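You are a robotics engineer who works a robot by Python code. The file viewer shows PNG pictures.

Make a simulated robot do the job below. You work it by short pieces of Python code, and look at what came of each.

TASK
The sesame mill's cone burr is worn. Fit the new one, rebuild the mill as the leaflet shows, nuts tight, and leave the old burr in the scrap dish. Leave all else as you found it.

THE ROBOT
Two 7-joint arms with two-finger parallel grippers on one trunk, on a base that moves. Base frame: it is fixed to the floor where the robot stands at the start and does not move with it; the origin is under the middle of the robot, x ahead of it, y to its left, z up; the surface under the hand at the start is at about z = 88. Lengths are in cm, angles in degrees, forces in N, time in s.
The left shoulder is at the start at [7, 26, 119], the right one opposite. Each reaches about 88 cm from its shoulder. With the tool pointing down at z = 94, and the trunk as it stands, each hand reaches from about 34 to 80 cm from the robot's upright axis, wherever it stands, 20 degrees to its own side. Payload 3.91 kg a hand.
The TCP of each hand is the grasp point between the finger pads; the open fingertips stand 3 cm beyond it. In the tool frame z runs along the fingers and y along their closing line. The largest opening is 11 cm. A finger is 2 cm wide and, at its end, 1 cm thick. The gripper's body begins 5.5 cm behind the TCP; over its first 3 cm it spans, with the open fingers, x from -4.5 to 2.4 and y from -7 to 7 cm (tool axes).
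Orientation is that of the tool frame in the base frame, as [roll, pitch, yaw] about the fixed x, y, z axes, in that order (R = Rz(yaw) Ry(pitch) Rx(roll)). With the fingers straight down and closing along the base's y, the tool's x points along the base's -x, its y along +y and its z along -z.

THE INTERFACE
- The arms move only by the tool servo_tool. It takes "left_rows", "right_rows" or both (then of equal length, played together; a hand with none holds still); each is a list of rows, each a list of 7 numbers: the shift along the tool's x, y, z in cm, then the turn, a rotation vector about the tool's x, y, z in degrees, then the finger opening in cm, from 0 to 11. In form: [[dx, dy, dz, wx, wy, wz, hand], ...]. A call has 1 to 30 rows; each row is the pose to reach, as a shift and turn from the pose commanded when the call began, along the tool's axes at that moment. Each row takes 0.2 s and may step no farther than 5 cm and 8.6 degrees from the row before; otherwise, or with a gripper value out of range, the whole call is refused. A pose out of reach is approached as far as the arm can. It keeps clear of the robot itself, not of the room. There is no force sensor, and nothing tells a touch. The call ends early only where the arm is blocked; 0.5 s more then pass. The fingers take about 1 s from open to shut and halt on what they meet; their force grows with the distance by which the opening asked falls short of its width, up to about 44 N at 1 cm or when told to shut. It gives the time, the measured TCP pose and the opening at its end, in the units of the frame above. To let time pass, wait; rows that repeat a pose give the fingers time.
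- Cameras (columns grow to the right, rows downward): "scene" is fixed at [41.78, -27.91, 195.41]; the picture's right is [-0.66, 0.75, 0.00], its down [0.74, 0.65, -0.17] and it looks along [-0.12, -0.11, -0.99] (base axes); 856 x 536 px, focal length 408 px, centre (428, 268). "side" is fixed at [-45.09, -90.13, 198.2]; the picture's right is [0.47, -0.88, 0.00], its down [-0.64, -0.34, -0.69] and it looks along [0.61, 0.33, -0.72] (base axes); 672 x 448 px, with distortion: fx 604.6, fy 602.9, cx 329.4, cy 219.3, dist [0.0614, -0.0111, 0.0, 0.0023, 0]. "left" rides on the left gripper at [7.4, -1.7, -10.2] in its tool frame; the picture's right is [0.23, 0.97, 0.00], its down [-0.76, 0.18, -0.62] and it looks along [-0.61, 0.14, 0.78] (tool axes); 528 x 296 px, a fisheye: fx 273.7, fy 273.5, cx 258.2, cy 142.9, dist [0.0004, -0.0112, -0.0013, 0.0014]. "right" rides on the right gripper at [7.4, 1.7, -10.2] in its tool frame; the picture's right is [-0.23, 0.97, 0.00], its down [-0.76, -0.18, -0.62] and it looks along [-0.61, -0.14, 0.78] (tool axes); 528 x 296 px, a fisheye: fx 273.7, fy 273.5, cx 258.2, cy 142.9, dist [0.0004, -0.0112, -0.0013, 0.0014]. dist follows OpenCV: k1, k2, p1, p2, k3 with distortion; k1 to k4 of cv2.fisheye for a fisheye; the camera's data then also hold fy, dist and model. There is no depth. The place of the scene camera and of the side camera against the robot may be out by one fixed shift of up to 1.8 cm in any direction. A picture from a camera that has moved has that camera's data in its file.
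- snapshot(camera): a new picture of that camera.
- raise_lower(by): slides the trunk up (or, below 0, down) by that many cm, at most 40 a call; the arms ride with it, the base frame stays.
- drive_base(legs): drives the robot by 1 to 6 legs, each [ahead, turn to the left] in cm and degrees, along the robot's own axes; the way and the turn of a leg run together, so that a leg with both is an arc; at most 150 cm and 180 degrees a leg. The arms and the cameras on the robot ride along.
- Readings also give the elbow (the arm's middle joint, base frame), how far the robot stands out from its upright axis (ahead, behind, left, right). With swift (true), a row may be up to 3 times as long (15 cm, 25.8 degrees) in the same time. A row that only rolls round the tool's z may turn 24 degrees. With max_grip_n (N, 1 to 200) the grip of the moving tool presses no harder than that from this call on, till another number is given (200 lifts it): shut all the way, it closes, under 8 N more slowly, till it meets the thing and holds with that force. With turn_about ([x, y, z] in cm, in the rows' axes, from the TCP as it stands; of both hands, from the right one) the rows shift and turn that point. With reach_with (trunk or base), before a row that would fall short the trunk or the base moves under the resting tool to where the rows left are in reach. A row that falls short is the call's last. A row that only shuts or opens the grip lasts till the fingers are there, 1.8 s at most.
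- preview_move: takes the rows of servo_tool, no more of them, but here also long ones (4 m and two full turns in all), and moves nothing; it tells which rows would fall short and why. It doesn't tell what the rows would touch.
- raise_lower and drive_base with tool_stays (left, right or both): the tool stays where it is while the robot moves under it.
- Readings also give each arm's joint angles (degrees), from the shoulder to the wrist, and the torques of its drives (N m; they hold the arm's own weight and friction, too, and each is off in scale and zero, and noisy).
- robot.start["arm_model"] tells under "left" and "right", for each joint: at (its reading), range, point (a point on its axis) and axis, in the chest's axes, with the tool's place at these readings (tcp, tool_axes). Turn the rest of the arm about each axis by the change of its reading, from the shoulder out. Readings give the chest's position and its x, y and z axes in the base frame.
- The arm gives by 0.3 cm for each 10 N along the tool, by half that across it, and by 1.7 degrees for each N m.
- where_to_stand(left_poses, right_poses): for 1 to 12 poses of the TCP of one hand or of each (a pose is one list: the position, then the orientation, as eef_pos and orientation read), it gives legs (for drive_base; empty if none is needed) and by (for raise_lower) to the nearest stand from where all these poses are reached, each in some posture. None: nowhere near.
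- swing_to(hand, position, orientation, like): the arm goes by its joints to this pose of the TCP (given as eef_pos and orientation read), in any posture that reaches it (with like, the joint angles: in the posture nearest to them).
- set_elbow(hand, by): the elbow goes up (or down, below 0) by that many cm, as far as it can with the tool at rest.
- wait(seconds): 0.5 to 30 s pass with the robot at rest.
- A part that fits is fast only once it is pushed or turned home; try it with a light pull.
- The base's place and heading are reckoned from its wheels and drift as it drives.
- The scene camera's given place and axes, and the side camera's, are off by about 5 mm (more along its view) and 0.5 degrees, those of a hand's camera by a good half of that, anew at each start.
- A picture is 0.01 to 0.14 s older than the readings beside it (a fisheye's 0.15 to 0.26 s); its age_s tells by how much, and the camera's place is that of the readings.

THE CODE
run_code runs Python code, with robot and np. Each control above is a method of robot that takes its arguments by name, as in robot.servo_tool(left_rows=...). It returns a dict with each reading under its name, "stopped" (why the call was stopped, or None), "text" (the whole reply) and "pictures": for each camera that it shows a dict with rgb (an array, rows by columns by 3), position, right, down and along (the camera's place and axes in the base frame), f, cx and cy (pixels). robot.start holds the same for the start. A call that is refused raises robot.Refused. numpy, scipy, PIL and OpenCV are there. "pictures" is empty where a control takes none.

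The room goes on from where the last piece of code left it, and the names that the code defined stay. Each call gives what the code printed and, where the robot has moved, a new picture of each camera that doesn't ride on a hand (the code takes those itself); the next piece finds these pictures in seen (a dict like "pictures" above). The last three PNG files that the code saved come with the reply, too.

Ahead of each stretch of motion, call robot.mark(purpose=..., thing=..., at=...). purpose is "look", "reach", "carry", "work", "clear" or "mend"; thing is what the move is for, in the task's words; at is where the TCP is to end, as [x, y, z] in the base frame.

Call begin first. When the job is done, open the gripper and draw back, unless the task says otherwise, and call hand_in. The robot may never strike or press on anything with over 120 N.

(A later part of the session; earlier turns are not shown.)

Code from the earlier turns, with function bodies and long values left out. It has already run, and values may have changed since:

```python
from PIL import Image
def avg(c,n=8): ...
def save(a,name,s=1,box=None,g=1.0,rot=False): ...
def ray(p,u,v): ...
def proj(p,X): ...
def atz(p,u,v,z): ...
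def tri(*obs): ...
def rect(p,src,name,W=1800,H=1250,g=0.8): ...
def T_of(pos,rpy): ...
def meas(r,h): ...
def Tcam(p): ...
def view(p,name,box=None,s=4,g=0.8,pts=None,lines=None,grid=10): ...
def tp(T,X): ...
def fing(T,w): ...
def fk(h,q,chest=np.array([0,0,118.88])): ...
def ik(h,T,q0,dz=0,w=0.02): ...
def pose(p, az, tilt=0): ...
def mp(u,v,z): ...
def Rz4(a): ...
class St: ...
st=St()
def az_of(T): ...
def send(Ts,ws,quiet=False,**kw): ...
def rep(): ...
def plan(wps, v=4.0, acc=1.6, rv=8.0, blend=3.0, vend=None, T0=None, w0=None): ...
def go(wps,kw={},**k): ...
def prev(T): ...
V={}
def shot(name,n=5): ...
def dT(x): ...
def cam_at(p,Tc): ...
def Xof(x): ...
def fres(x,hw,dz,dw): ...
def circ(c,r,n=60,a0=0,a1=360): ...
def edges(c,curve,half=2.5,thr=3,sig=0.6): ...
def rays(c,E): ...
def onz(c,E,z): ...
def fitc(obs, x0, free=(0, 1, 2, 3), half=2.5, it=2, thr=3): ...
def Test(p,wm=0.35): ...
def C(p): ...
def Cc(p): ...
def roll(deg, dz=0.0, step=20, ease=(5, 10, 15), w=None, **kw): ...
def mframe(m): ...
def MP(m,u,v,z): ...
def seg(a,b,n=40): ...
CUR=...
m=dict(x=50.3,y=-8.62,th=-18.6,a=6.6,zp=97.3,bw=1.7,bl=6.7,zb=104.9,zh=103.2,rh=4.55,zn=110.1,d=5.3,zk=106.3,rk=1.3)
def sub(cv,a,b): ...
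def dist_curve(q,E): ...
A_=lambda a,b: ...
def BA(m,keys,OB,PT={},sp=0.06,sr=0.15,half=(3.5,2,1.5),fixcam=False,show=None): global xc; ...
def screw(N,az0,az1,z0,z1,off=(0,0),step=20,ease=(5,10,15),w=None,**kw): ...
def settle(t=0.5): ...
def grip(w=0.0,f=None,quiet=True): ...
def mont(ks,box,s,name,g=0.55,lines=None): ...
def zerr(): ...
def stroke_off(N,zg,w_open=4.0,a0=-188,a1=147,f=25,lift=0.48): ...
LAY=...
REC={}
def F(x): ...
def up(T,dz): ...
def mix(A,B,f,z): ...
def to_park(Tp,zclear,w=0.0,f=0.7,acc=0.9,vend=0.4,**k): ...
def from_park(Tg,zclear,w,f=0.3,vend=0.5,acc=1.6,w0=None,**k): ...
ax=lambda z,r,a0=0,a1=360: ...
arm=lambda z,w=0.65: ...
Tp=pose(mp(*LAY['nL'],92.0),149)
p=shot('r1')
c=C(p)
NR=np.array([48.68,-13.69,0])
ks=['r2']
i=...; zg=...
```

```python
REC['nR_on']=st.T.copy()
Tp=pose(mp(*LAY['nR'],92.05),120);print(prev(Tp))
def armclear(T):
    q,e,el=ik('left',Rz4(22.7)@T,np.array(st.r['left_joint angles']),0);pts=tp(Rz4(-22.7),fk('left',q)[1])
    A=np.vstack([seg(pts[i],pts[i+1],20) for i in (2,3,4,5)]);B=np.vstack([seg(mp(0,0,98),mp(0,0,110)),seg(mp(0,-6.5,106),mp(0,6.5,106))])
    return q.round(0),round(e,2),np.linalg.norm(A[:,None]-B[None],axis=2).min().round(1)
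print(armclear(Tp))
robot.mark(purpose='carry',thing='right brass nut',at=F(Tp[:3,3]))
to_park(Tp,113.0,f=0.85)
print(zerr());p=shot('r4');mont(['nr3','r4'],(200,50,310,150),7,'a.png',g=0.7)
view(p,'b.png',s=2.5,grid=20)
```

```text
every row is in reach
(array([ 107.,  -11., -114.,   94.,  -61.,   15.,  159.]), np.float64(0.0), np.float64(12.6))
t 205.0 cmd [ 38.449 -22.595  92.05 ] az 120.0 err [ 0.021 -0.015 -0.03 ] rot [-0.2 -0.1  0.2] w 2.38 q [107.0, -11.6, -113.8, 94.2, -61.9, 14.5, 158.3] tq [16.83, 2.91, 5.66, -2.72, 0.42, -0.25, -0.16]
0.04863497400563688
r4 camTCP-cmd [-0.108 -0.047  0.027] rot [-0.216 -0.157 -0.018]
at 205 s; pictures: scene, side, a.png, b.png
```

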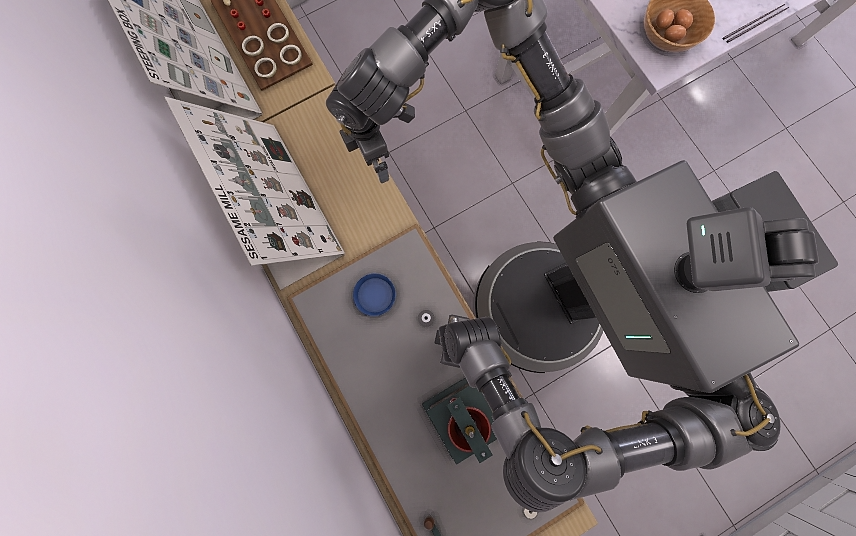

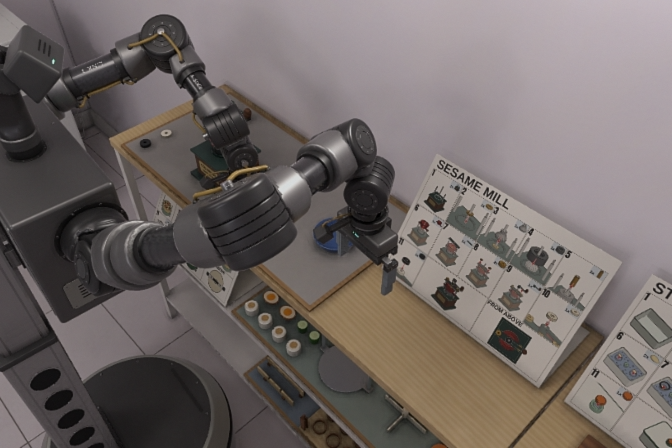

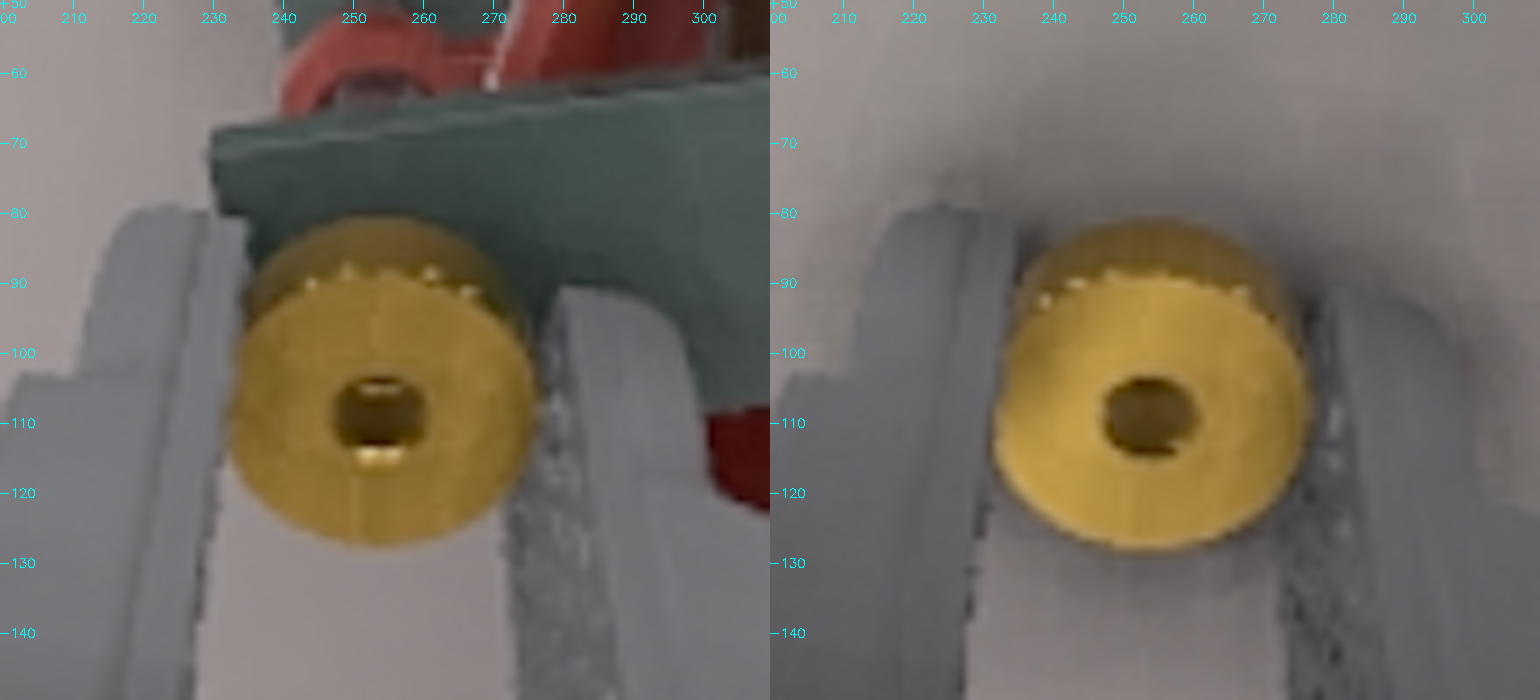

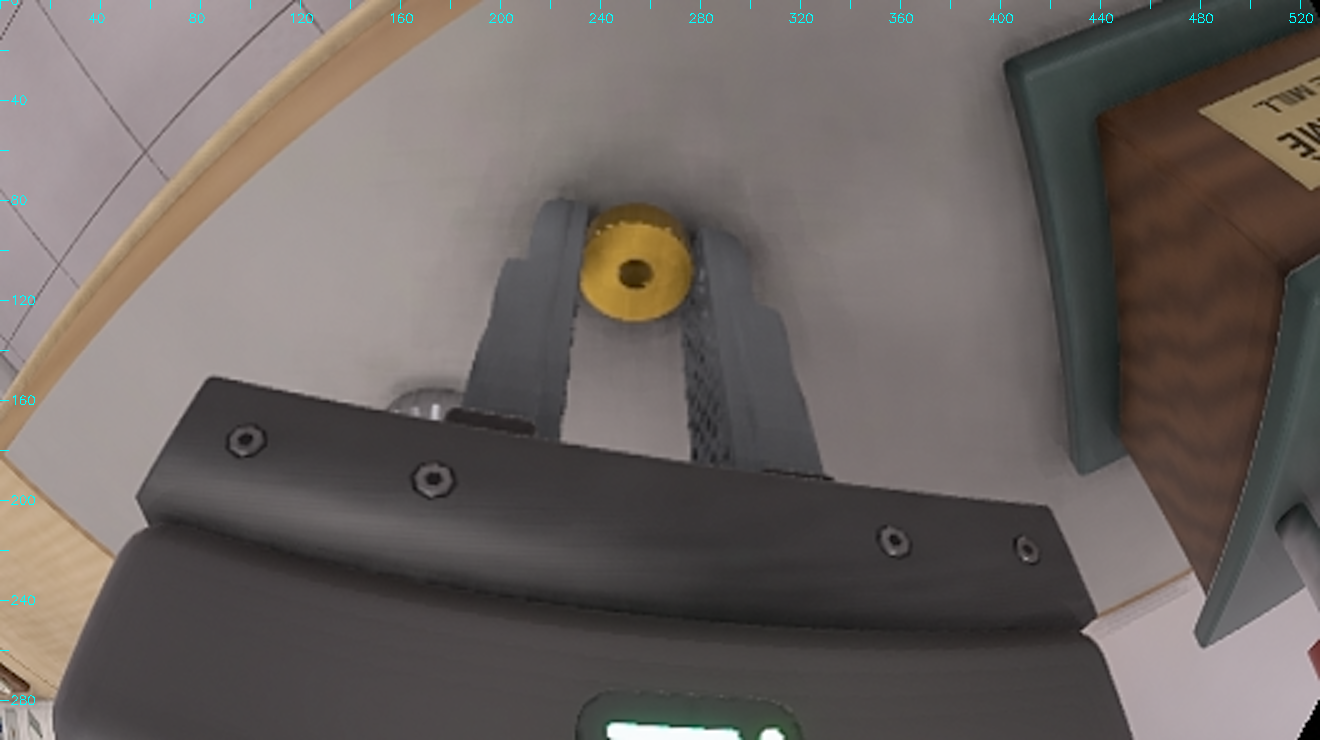

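```python
m.update(bw=1.5,bl=6.5,zb=105.3,zbb=104.7,zs=106.05,rs=0.9,zh=104.3,rh=4.5,ri=4.15)
CUR['brFb']=lambda m:seg(MP(m,-m['bw'],-m['bl'],m['zbb']),MP(m,-m['bw'],m['bl'],m['zbb']))
CUR['slv']=lambda m:circ([m['x'],m['y'],m['zs']],m['rs'],73)
CUR['rimi']=lambda m:circ([m['x'],m['y'],m['zh']],m['ri'],73)
ims=[view(C(V[k]),None,b,4,g=0.55,lines=[CUR[n](m) for n in ['brF','brB','brL','brR','brFb','slv','rim','rimi']]) for k,b in [('n1',(80,0,320,170)),('r1',(180,0,420,170)),('k1',(140,0,380,170)),('a6',(140,0,380,170))]]
Image.fromarray(np.vstack([np.hstack(ims[:2]),np.hstack(ims[2:])])).save('a.png')
```

```text
at 205 s; pictures: a.png
```

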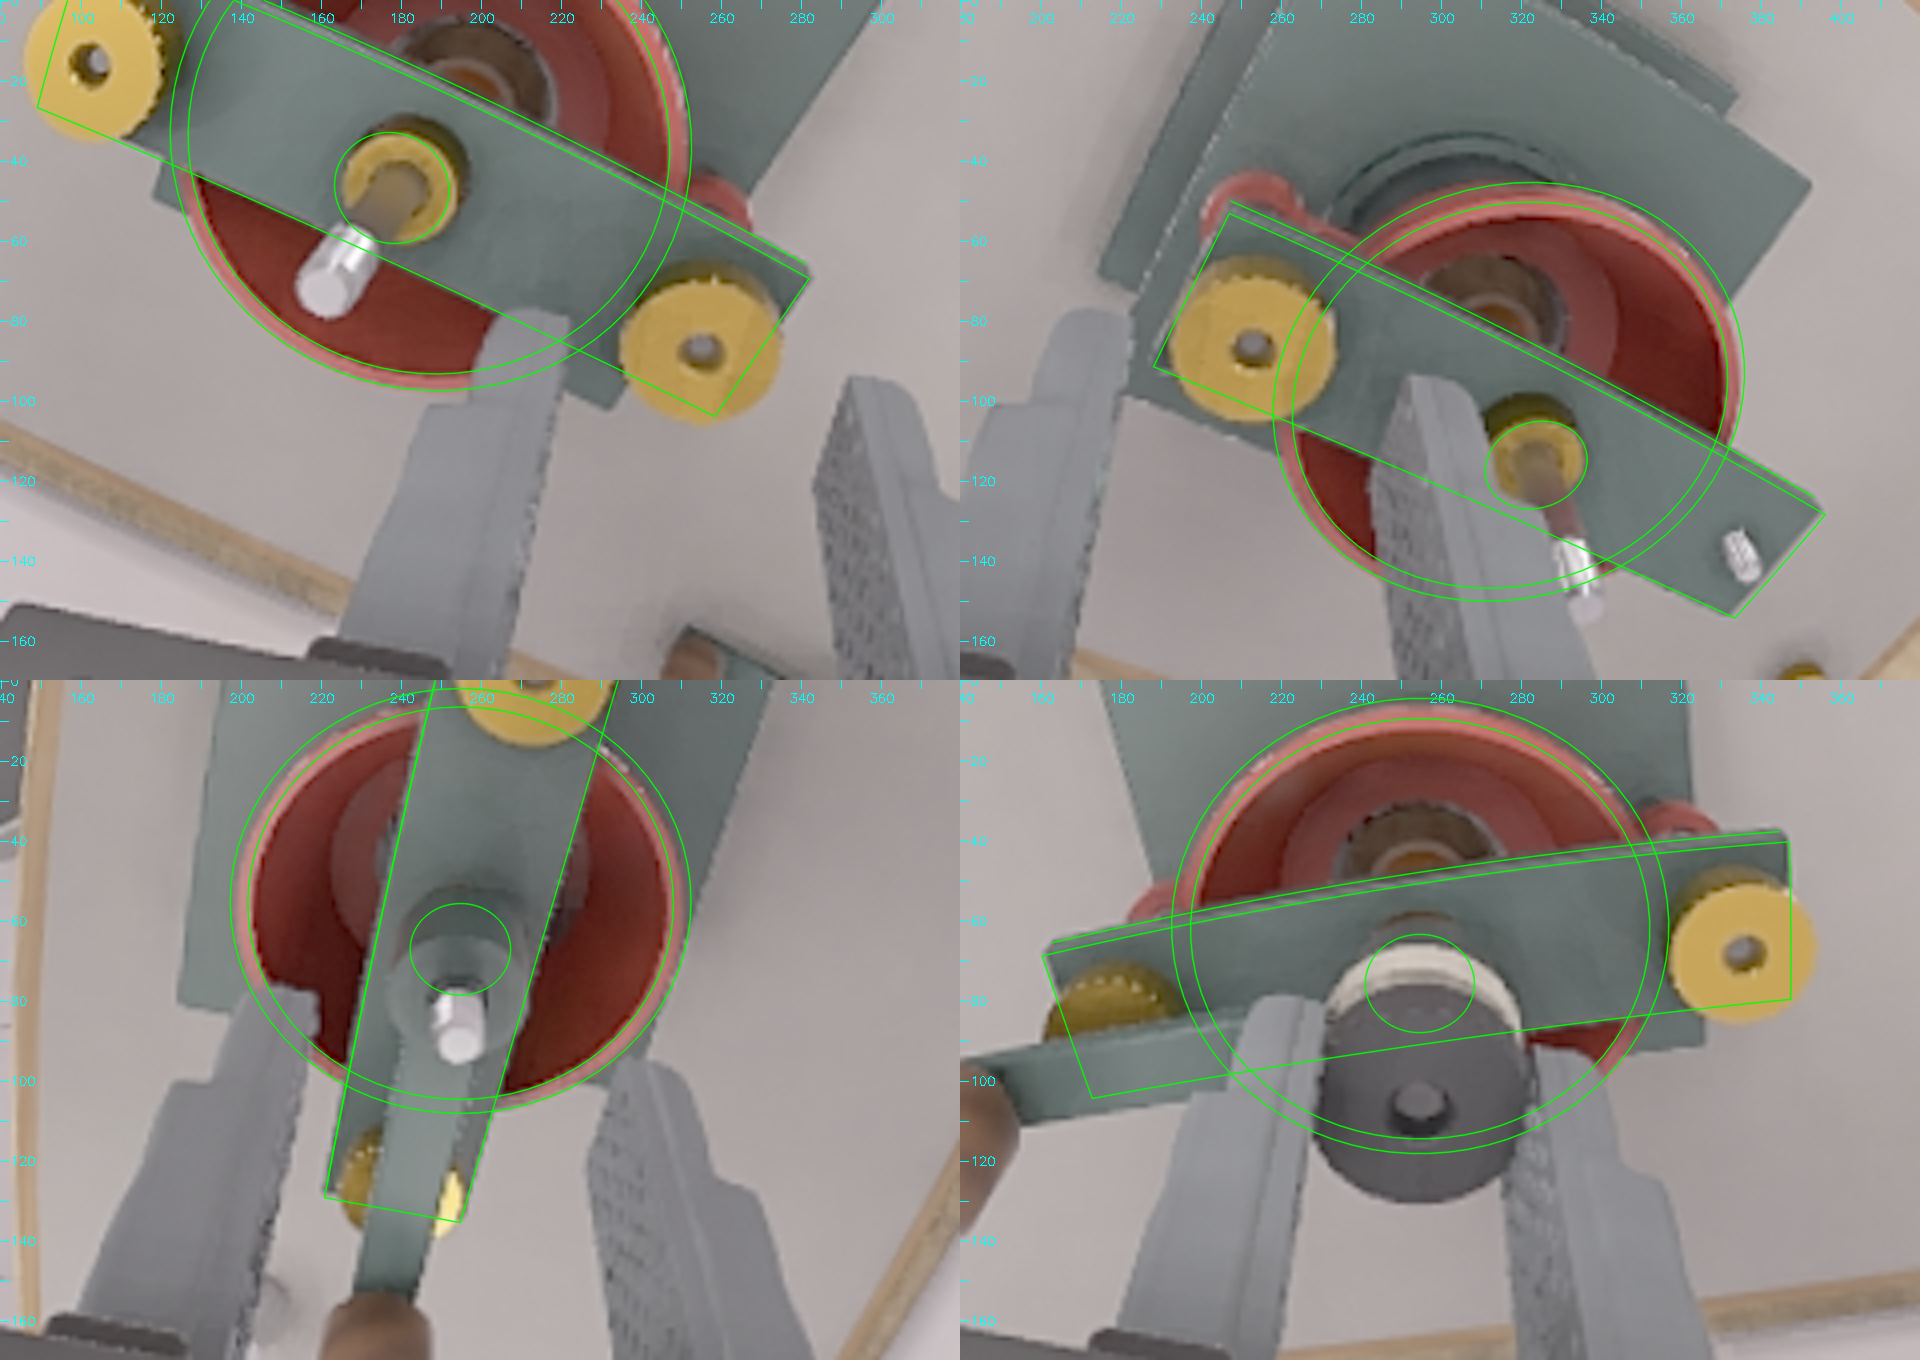

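```python
robot.mark(purpose='clear',thing='right brass nut',at=F(up(st.T,6)[:3,3]))
REC['nR_park']=st.T.copy()
grip(4.3)
robot.mark(purpose='reach',thing='bridge',at=F(mp(0,0,107.8)))
Tg=pose(mp(0,0,107.78),71.85)
from_park(Tg,116,4.3,f=0.15,vend=0.4)
p=shot('g1');view(C(p),'a.png',(160,0,360,190),6,g=0.6,lines=[CUR[n](m) for n in ['brF','brB']])
```

```text
t 209.9 cmd [ 50.36  -8.59 107.78] az 71.8 err [-0.02 -0.03 -0.16] rot [-0.    0.2   0.25] w 4.28 q [127.3, 13.3, -117.3, 104.2, -64.0, 30.8, 93.3] tq [18.69, 1.56, 6.5, -4.29, 0.11, -0.06, -0.11]
g1 camTCP-cmd [-0.176 -0.039 -0.051] rot [ 0.095 -0.092  0.19 ]
at 210 s; pictures: scene, side, a.png
```

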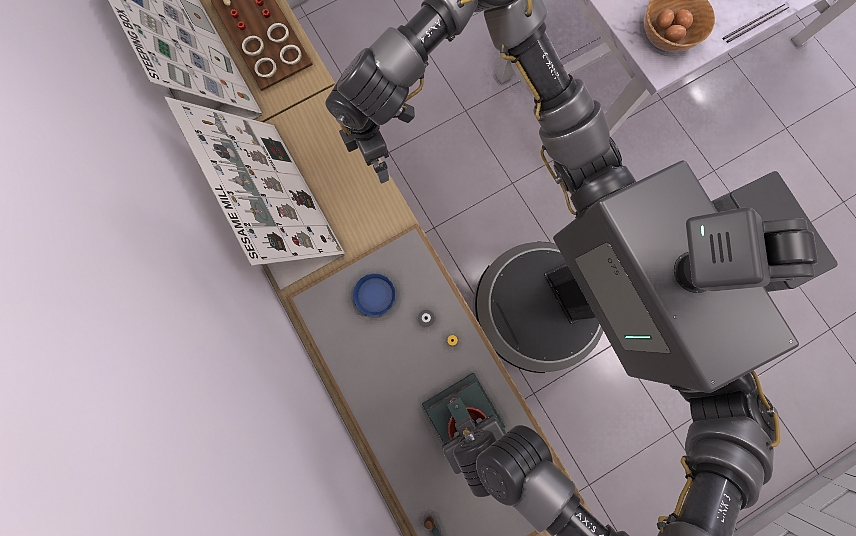

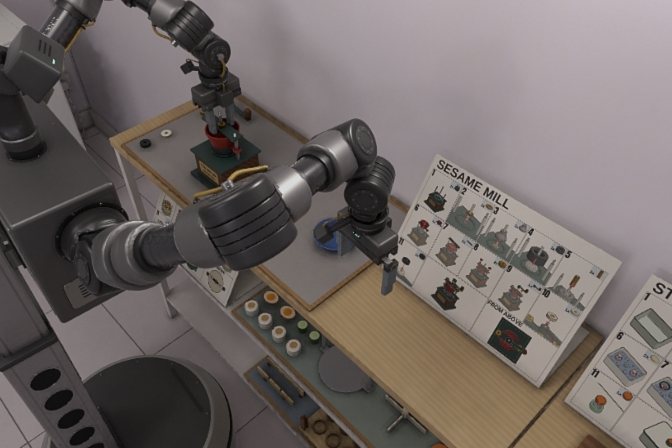

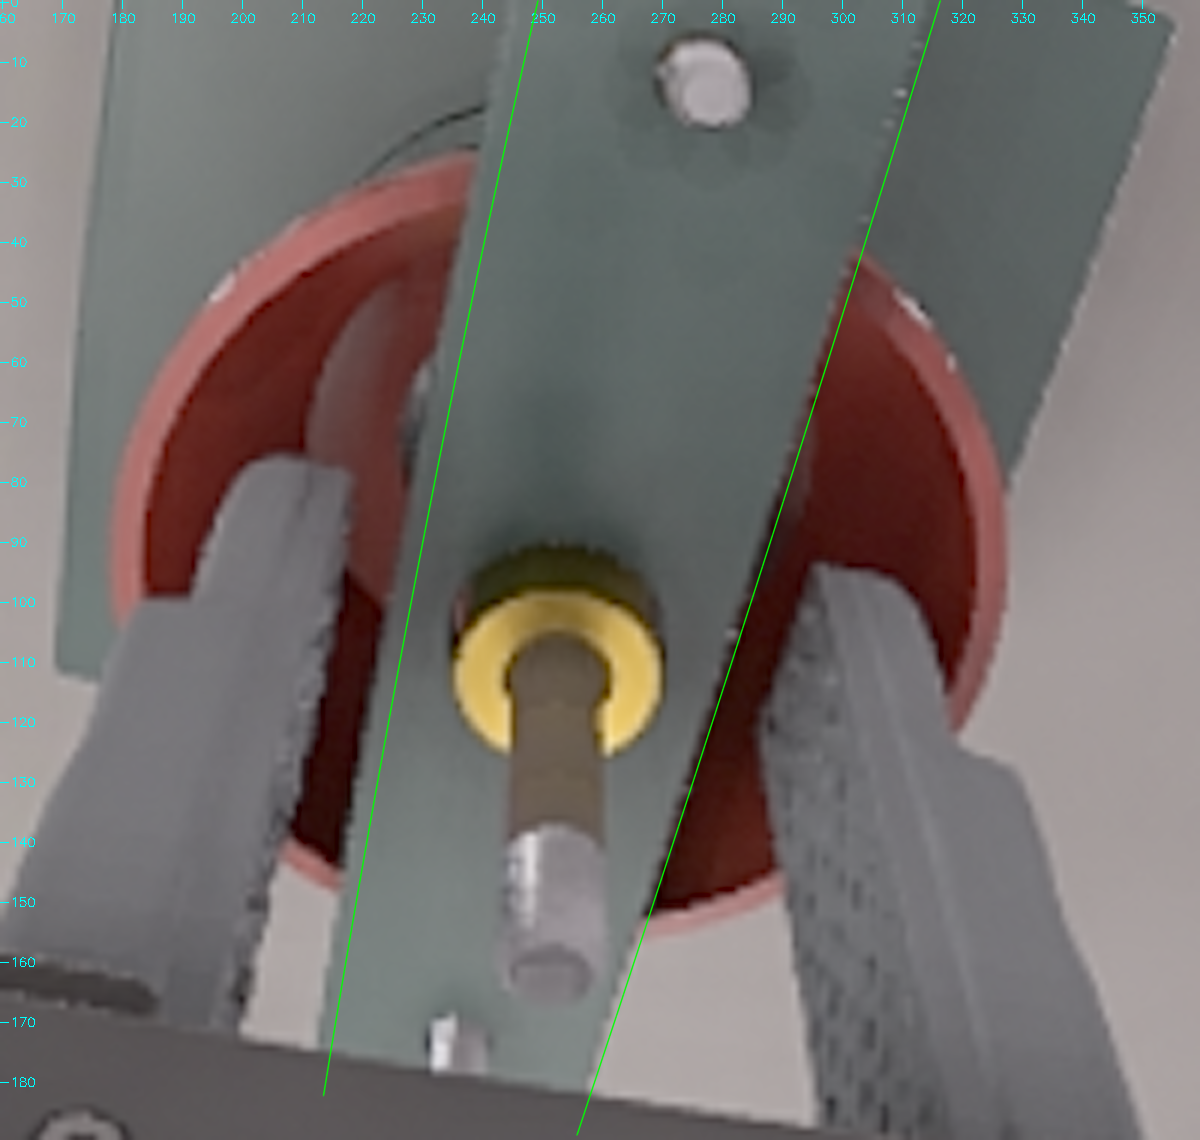

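```python
Tg=pose(mp(-0.06,0,107.78),72.2)
send([Tg],[3.7],quiet=True);grip(0,25,False);REC['bridge_on']=st.T.copy()
p=shot('g2');view(C(p),'a.png',(160,0,360,190),6,g=0.6)
```

```text
t 211.6 cmd [ 50.303  -8.571 107.78 ] az 72.2 err [-0.033 -0.059 -0.13 ] rot [-0.   0.1  0.2] w 3.16 q [127.3, 13.3, -117.1, 104.3, -64.1, 30.8, 93.9] tq [18.56, 1.33, 6.36, -4.31, 0.18, -0.1, -0.13]
g2 camTCP-cmd [-0.101 -0.082 -0.021] rot [ 0.108 -0.022  0.038]
at 212 s; pictures: scene, side, a.png
```

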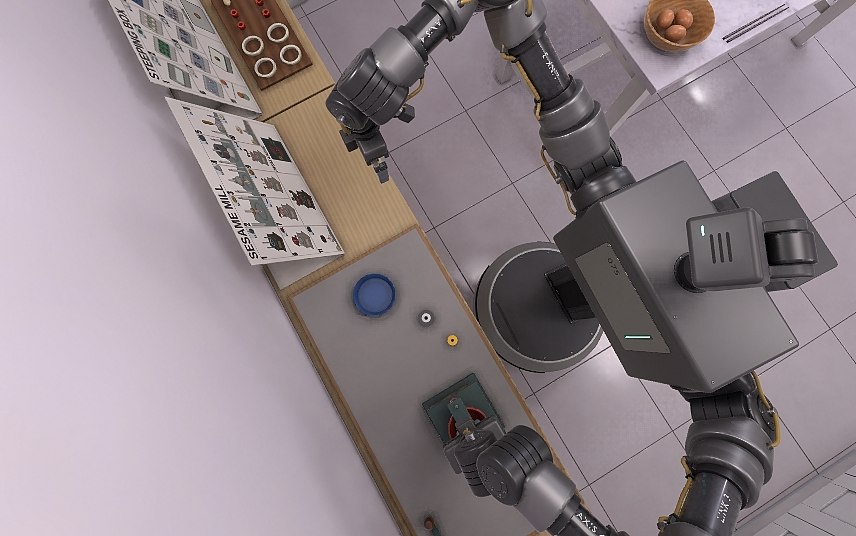

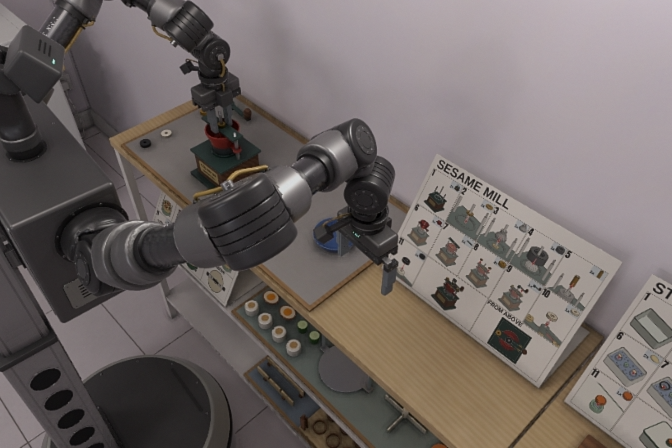

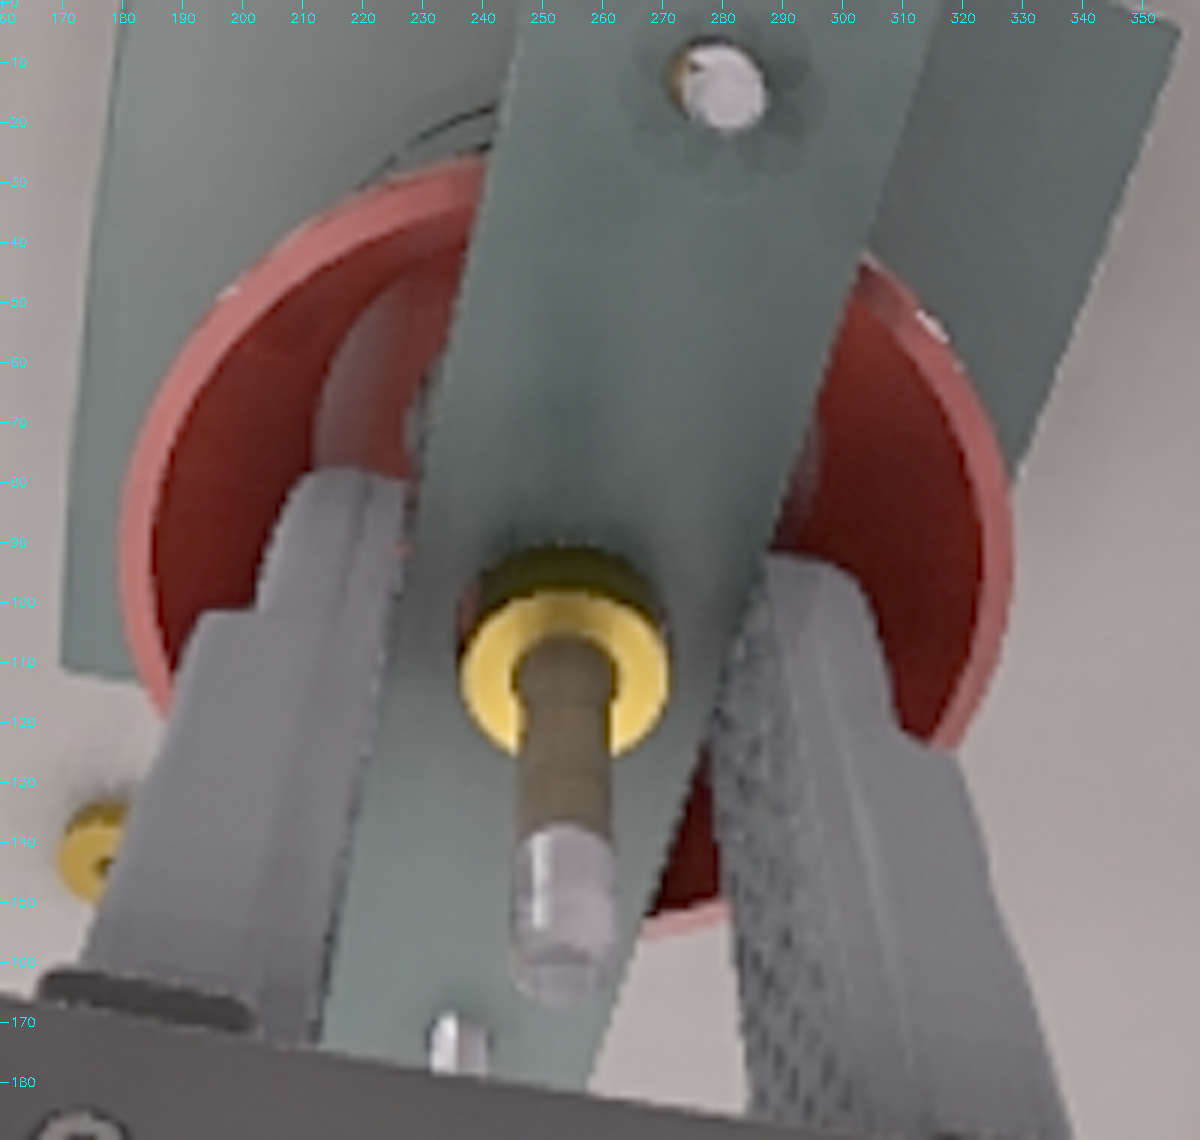

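```python
Tp=pose(mp(*LAY['bridge'],91.82),72.2)
robot.mark(purpose='carry',thing='bridge',at=F(Tp[:3,3]))
go([(up(st.T,2.2),0)],acc=0.35,vend=0.35)
p=shot('g3');view(C(p),'a.png',(160,0,360,190),6,g=0.6)
D2=avg('side');view(D2,'b.png',(180,85,275,175),11,g=0.65)
```

```text
t 213.1 cmd [ 50.303  -8.571 109.98 ] az 72.2 err [-0.043 -0.049 -0.09 ] rot [-0.   0.1  0.2] w 3.18 q [129.9, 13.1, -117.3, 103.3, -64.3, 33.8, 93.1] tq [18.7, 0.97, 5.9, -5.37, 0.13, -0.04, -0.19]
g3 camTCP-cmd [-0.154 -0.065 -0.082] rot [0.091 0.074 0.049]
at 213 s; pictures: scene, side, a.png, b.png
```

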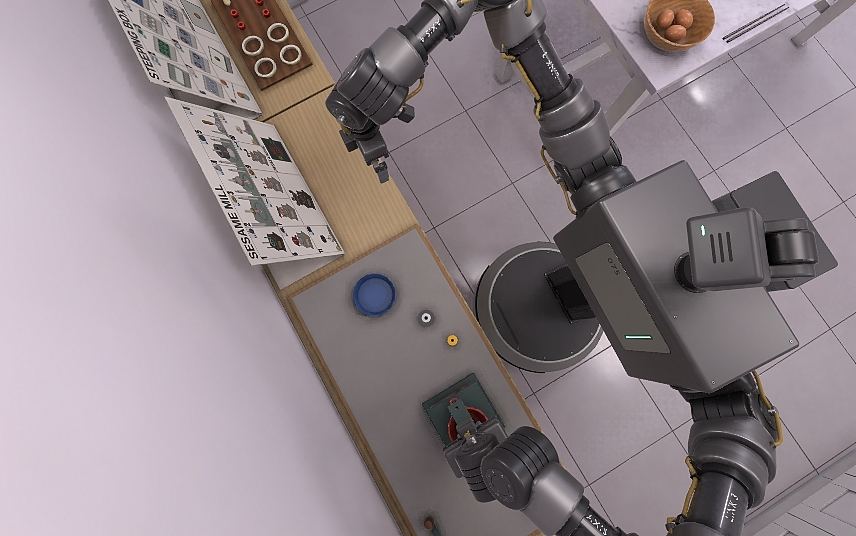

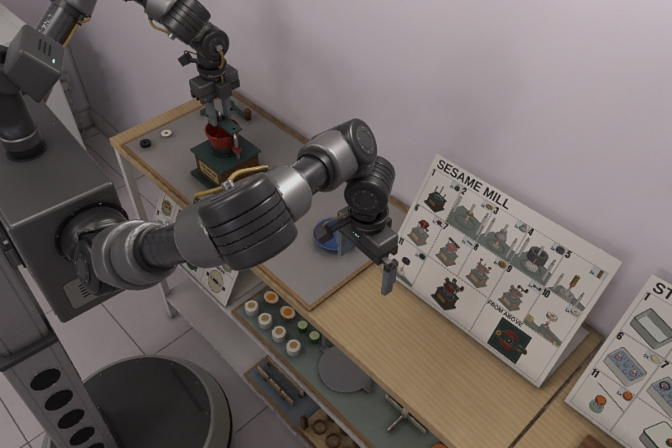

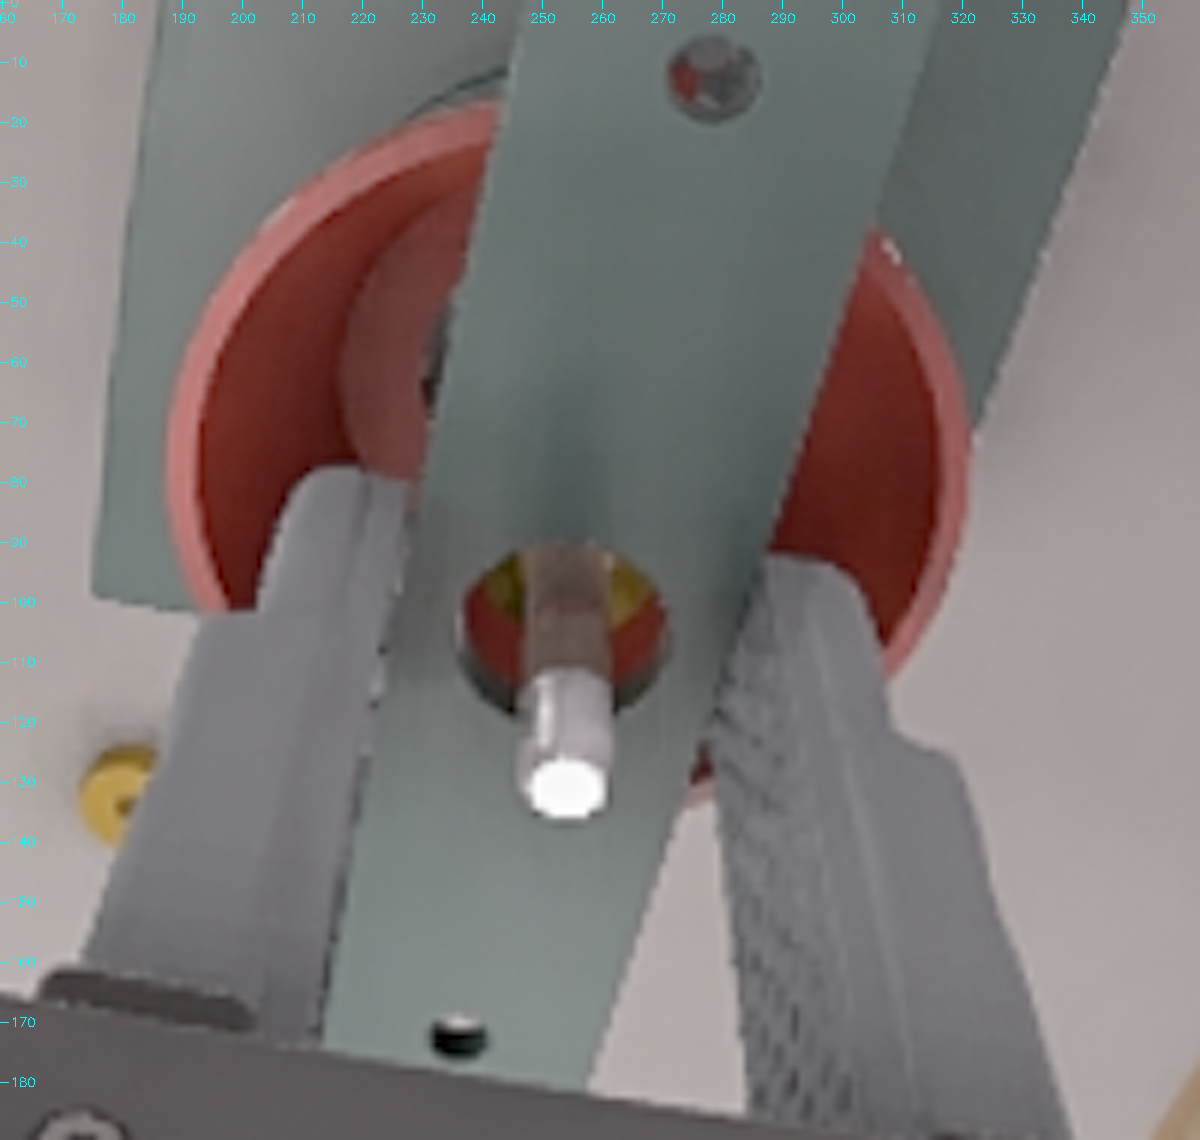

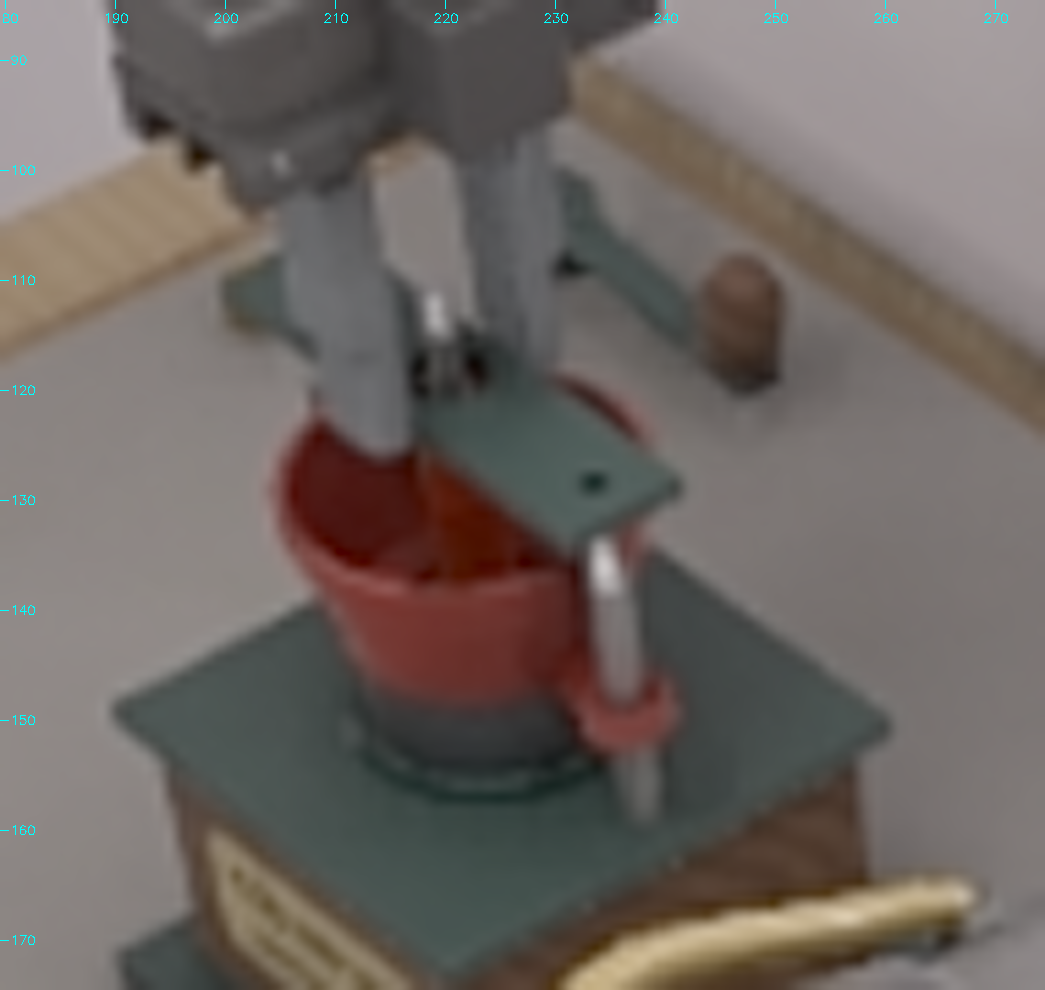

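```python
to_park(Tp,117)
print(zerr());p=shot('g4');mont(['g3','g4'],(190,0,330,190),5,'a.png',g=0.7)
S2=avg('scene');view(S2,'b.png',(405,360,525,480),9,g=0.65)
D2=avg('side');view(D2,'c.png',(180,85,275,175),11,g=0.65)
```

```text
t 217.3 cmd [67.977  3.561 91.82 ] az 72.2 err [ 0.213  0.029 -0.06 ] rot [-0.   0.1  0.2] w 3.18 q [105.5, 25.6, -126.3, 77.1, -64.1, 19.9, 56.2] tq [22.51, -2.1, 5.91, -3.33, 0.02, 0.11, -0.19]
0.06721201488677764
g4 camTCP-cmd [-0.045 -0.097  0.094] rot [0.017 0.042 0.111]
at 217 s; pictures: scene, side, a.png, b.png, c.png
```

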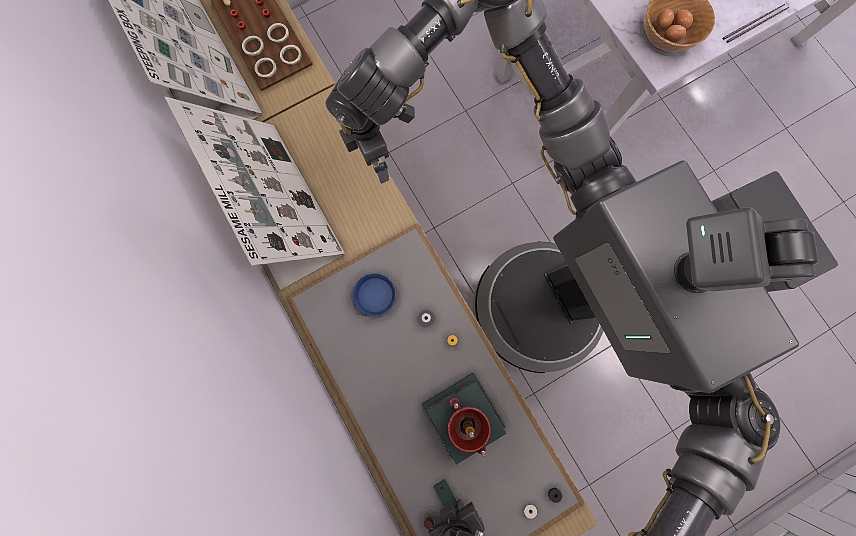

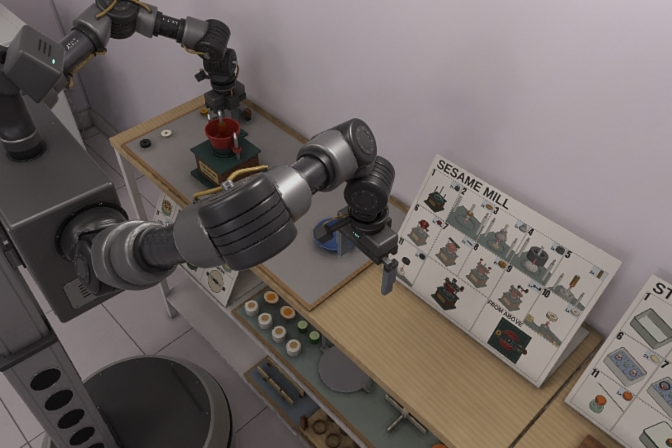

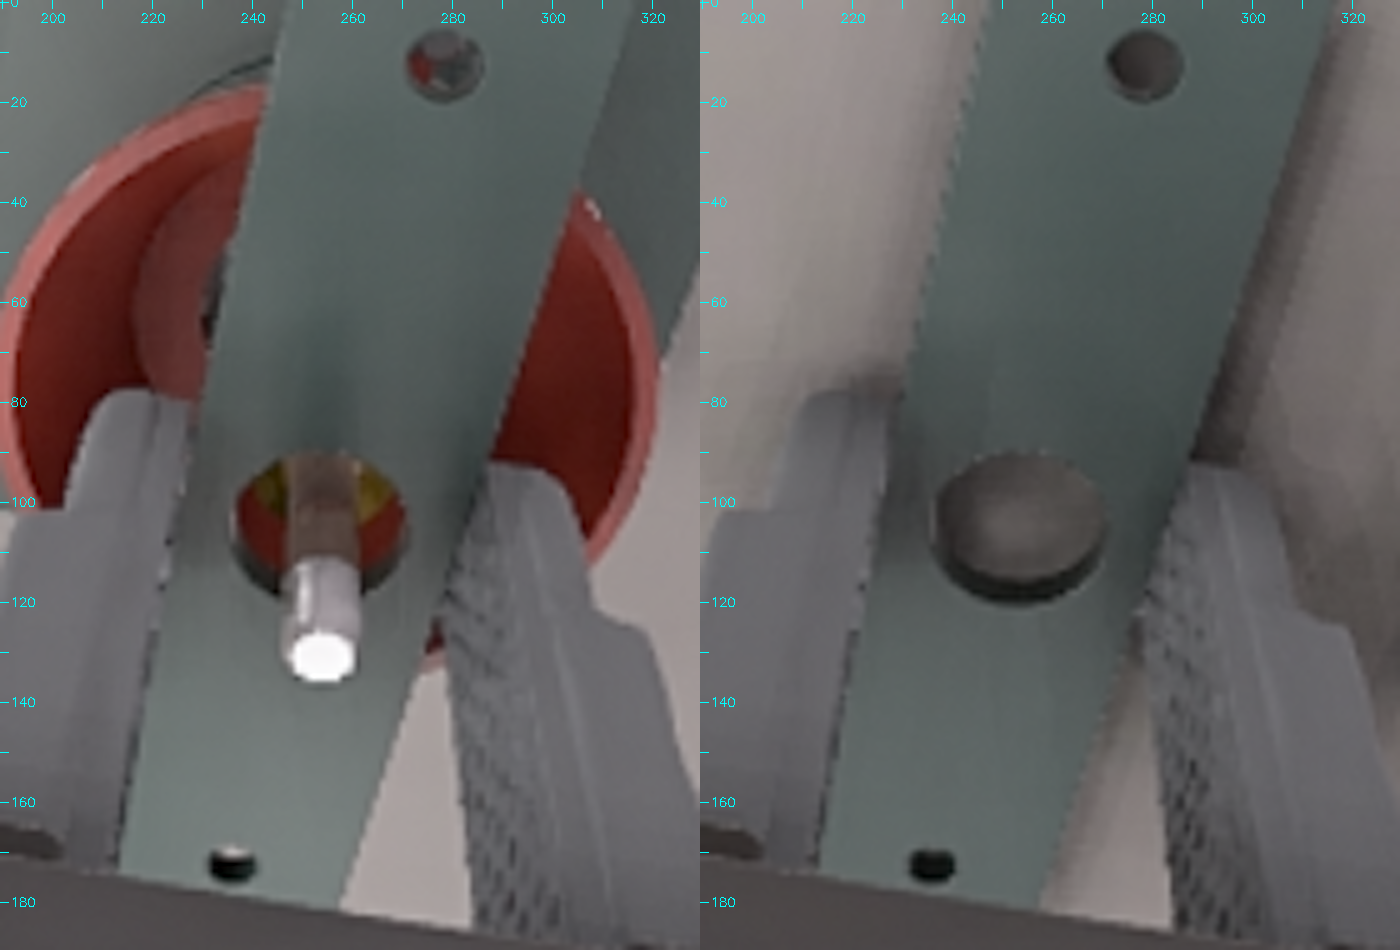

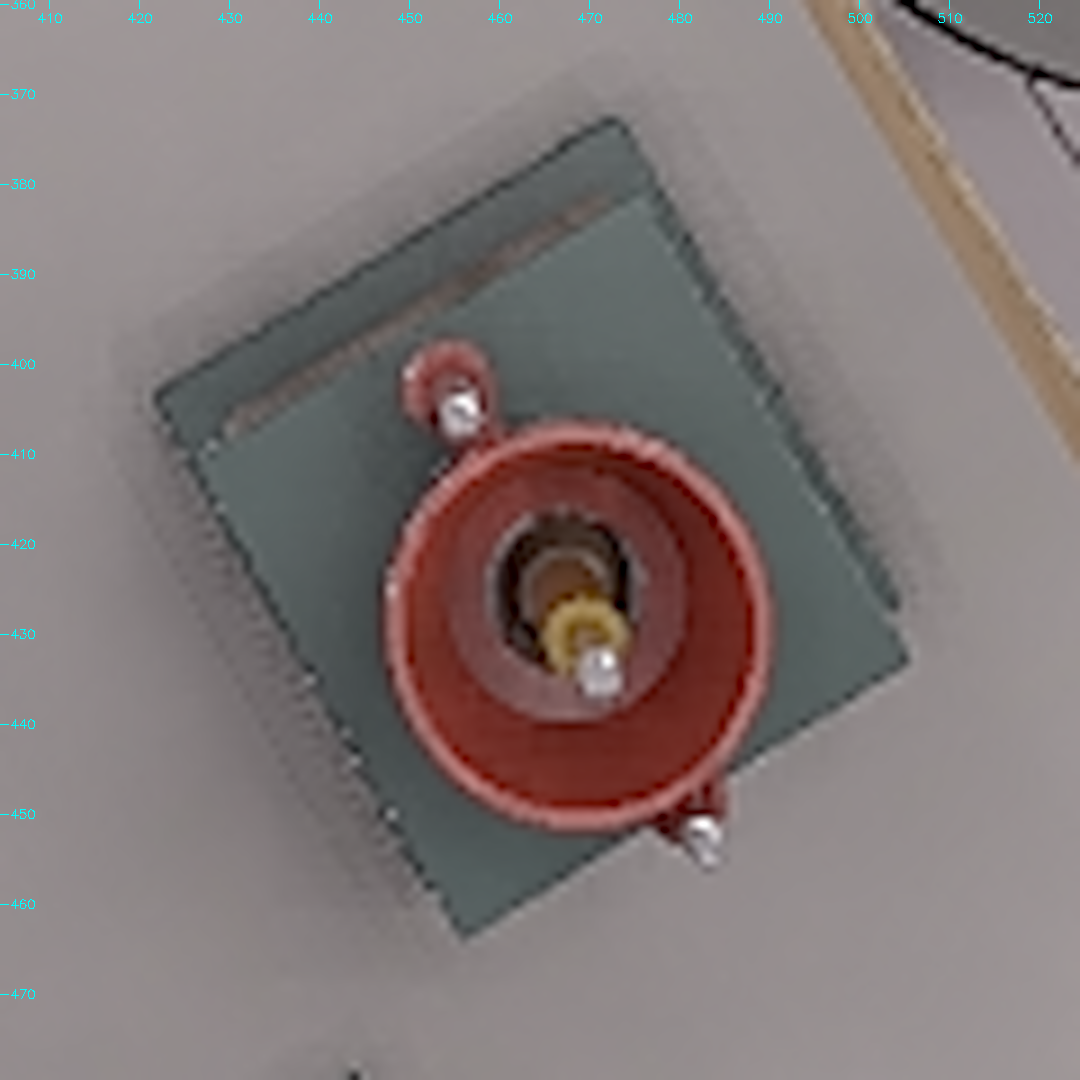

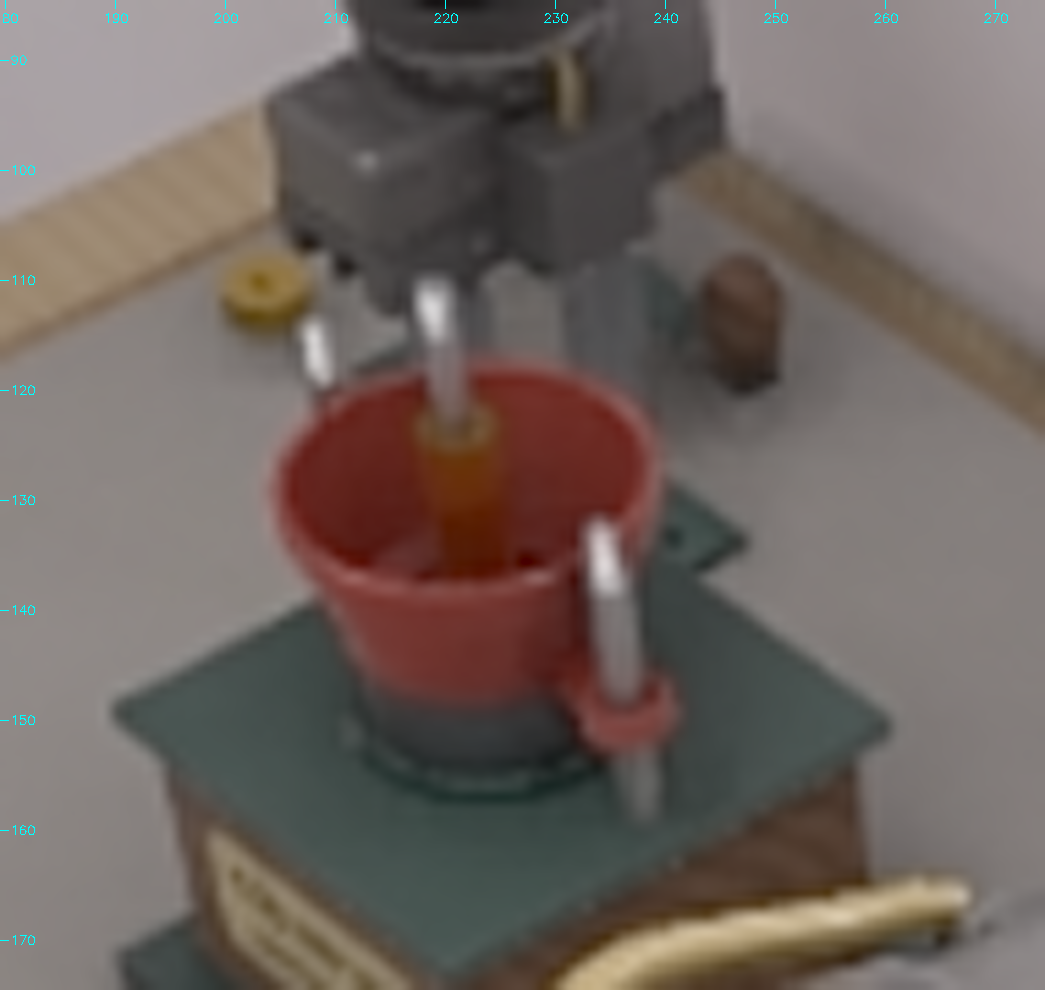

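```python
robot.mark(purpose='clear',thing='bridge',at=F(up(st.T,6)[:3,3]))
REC['bridge_park']=st.T.copy()
grip(4.4)
robot.mark(purpose='reach',thing='hopper',at=F(mp(0,0,106.1)))
def quant(ws,w0):
    out=[];cur=w0
    for i,w in enumerate(ws):
        if abs(w-cur)>=0.35 and (abs(ws[-1]-w)>=0.35 or abs(ws[-1]-w)<1e-6): cur=w
        elif abs(w-cur)>=0.35: cur=ws[-1]
        out.append(cur)
    out[-1]=ws[-1];return out
def go(wps,kw={},**k):
    Ts,ws=plan(wps,**k);return send(Ts,quant(ws,st.w),**kw)
from_park(pose(mp(-0.03,0,109.5),72),116.5,10.4,w0=4.4,vend=0.5)
p=shot('h1');c=C(p)
view(c,'a.png',(150,0,370,170),6.5,g=0.6,lines=[ax(104.3,4.4),ax(100.4,2.7),ax(100.3,1.7)])
view(C(V['a1']),'b.png',(190,45,310,125),12,g=0.55,lines=[ax(100.2,3.1,100,230),ax(97.7,3.6,100,230),ax(104.3,4.4,100,230)])
```

```text
t 221.8 cmd [ 50.331  -8.581 109.5  ] az 72.0 err [-0.041 -0.149  0.02 ] rot [ 0.1  0.3 -0. ] w 10.42 q [128.0, 13.4, -115.2, 102.9, -67.0, 32.6, 92.5] tq [18.5, 1.8, 6.5, -4.34, 0.16, -0.07, -0.1]
h1 camTCP-cmd [-0.052 -0.132 -0.051] rot [ 0.028  0.236 -0.161]
at 222 s; pictures: scene, side, a.png, b.png
```

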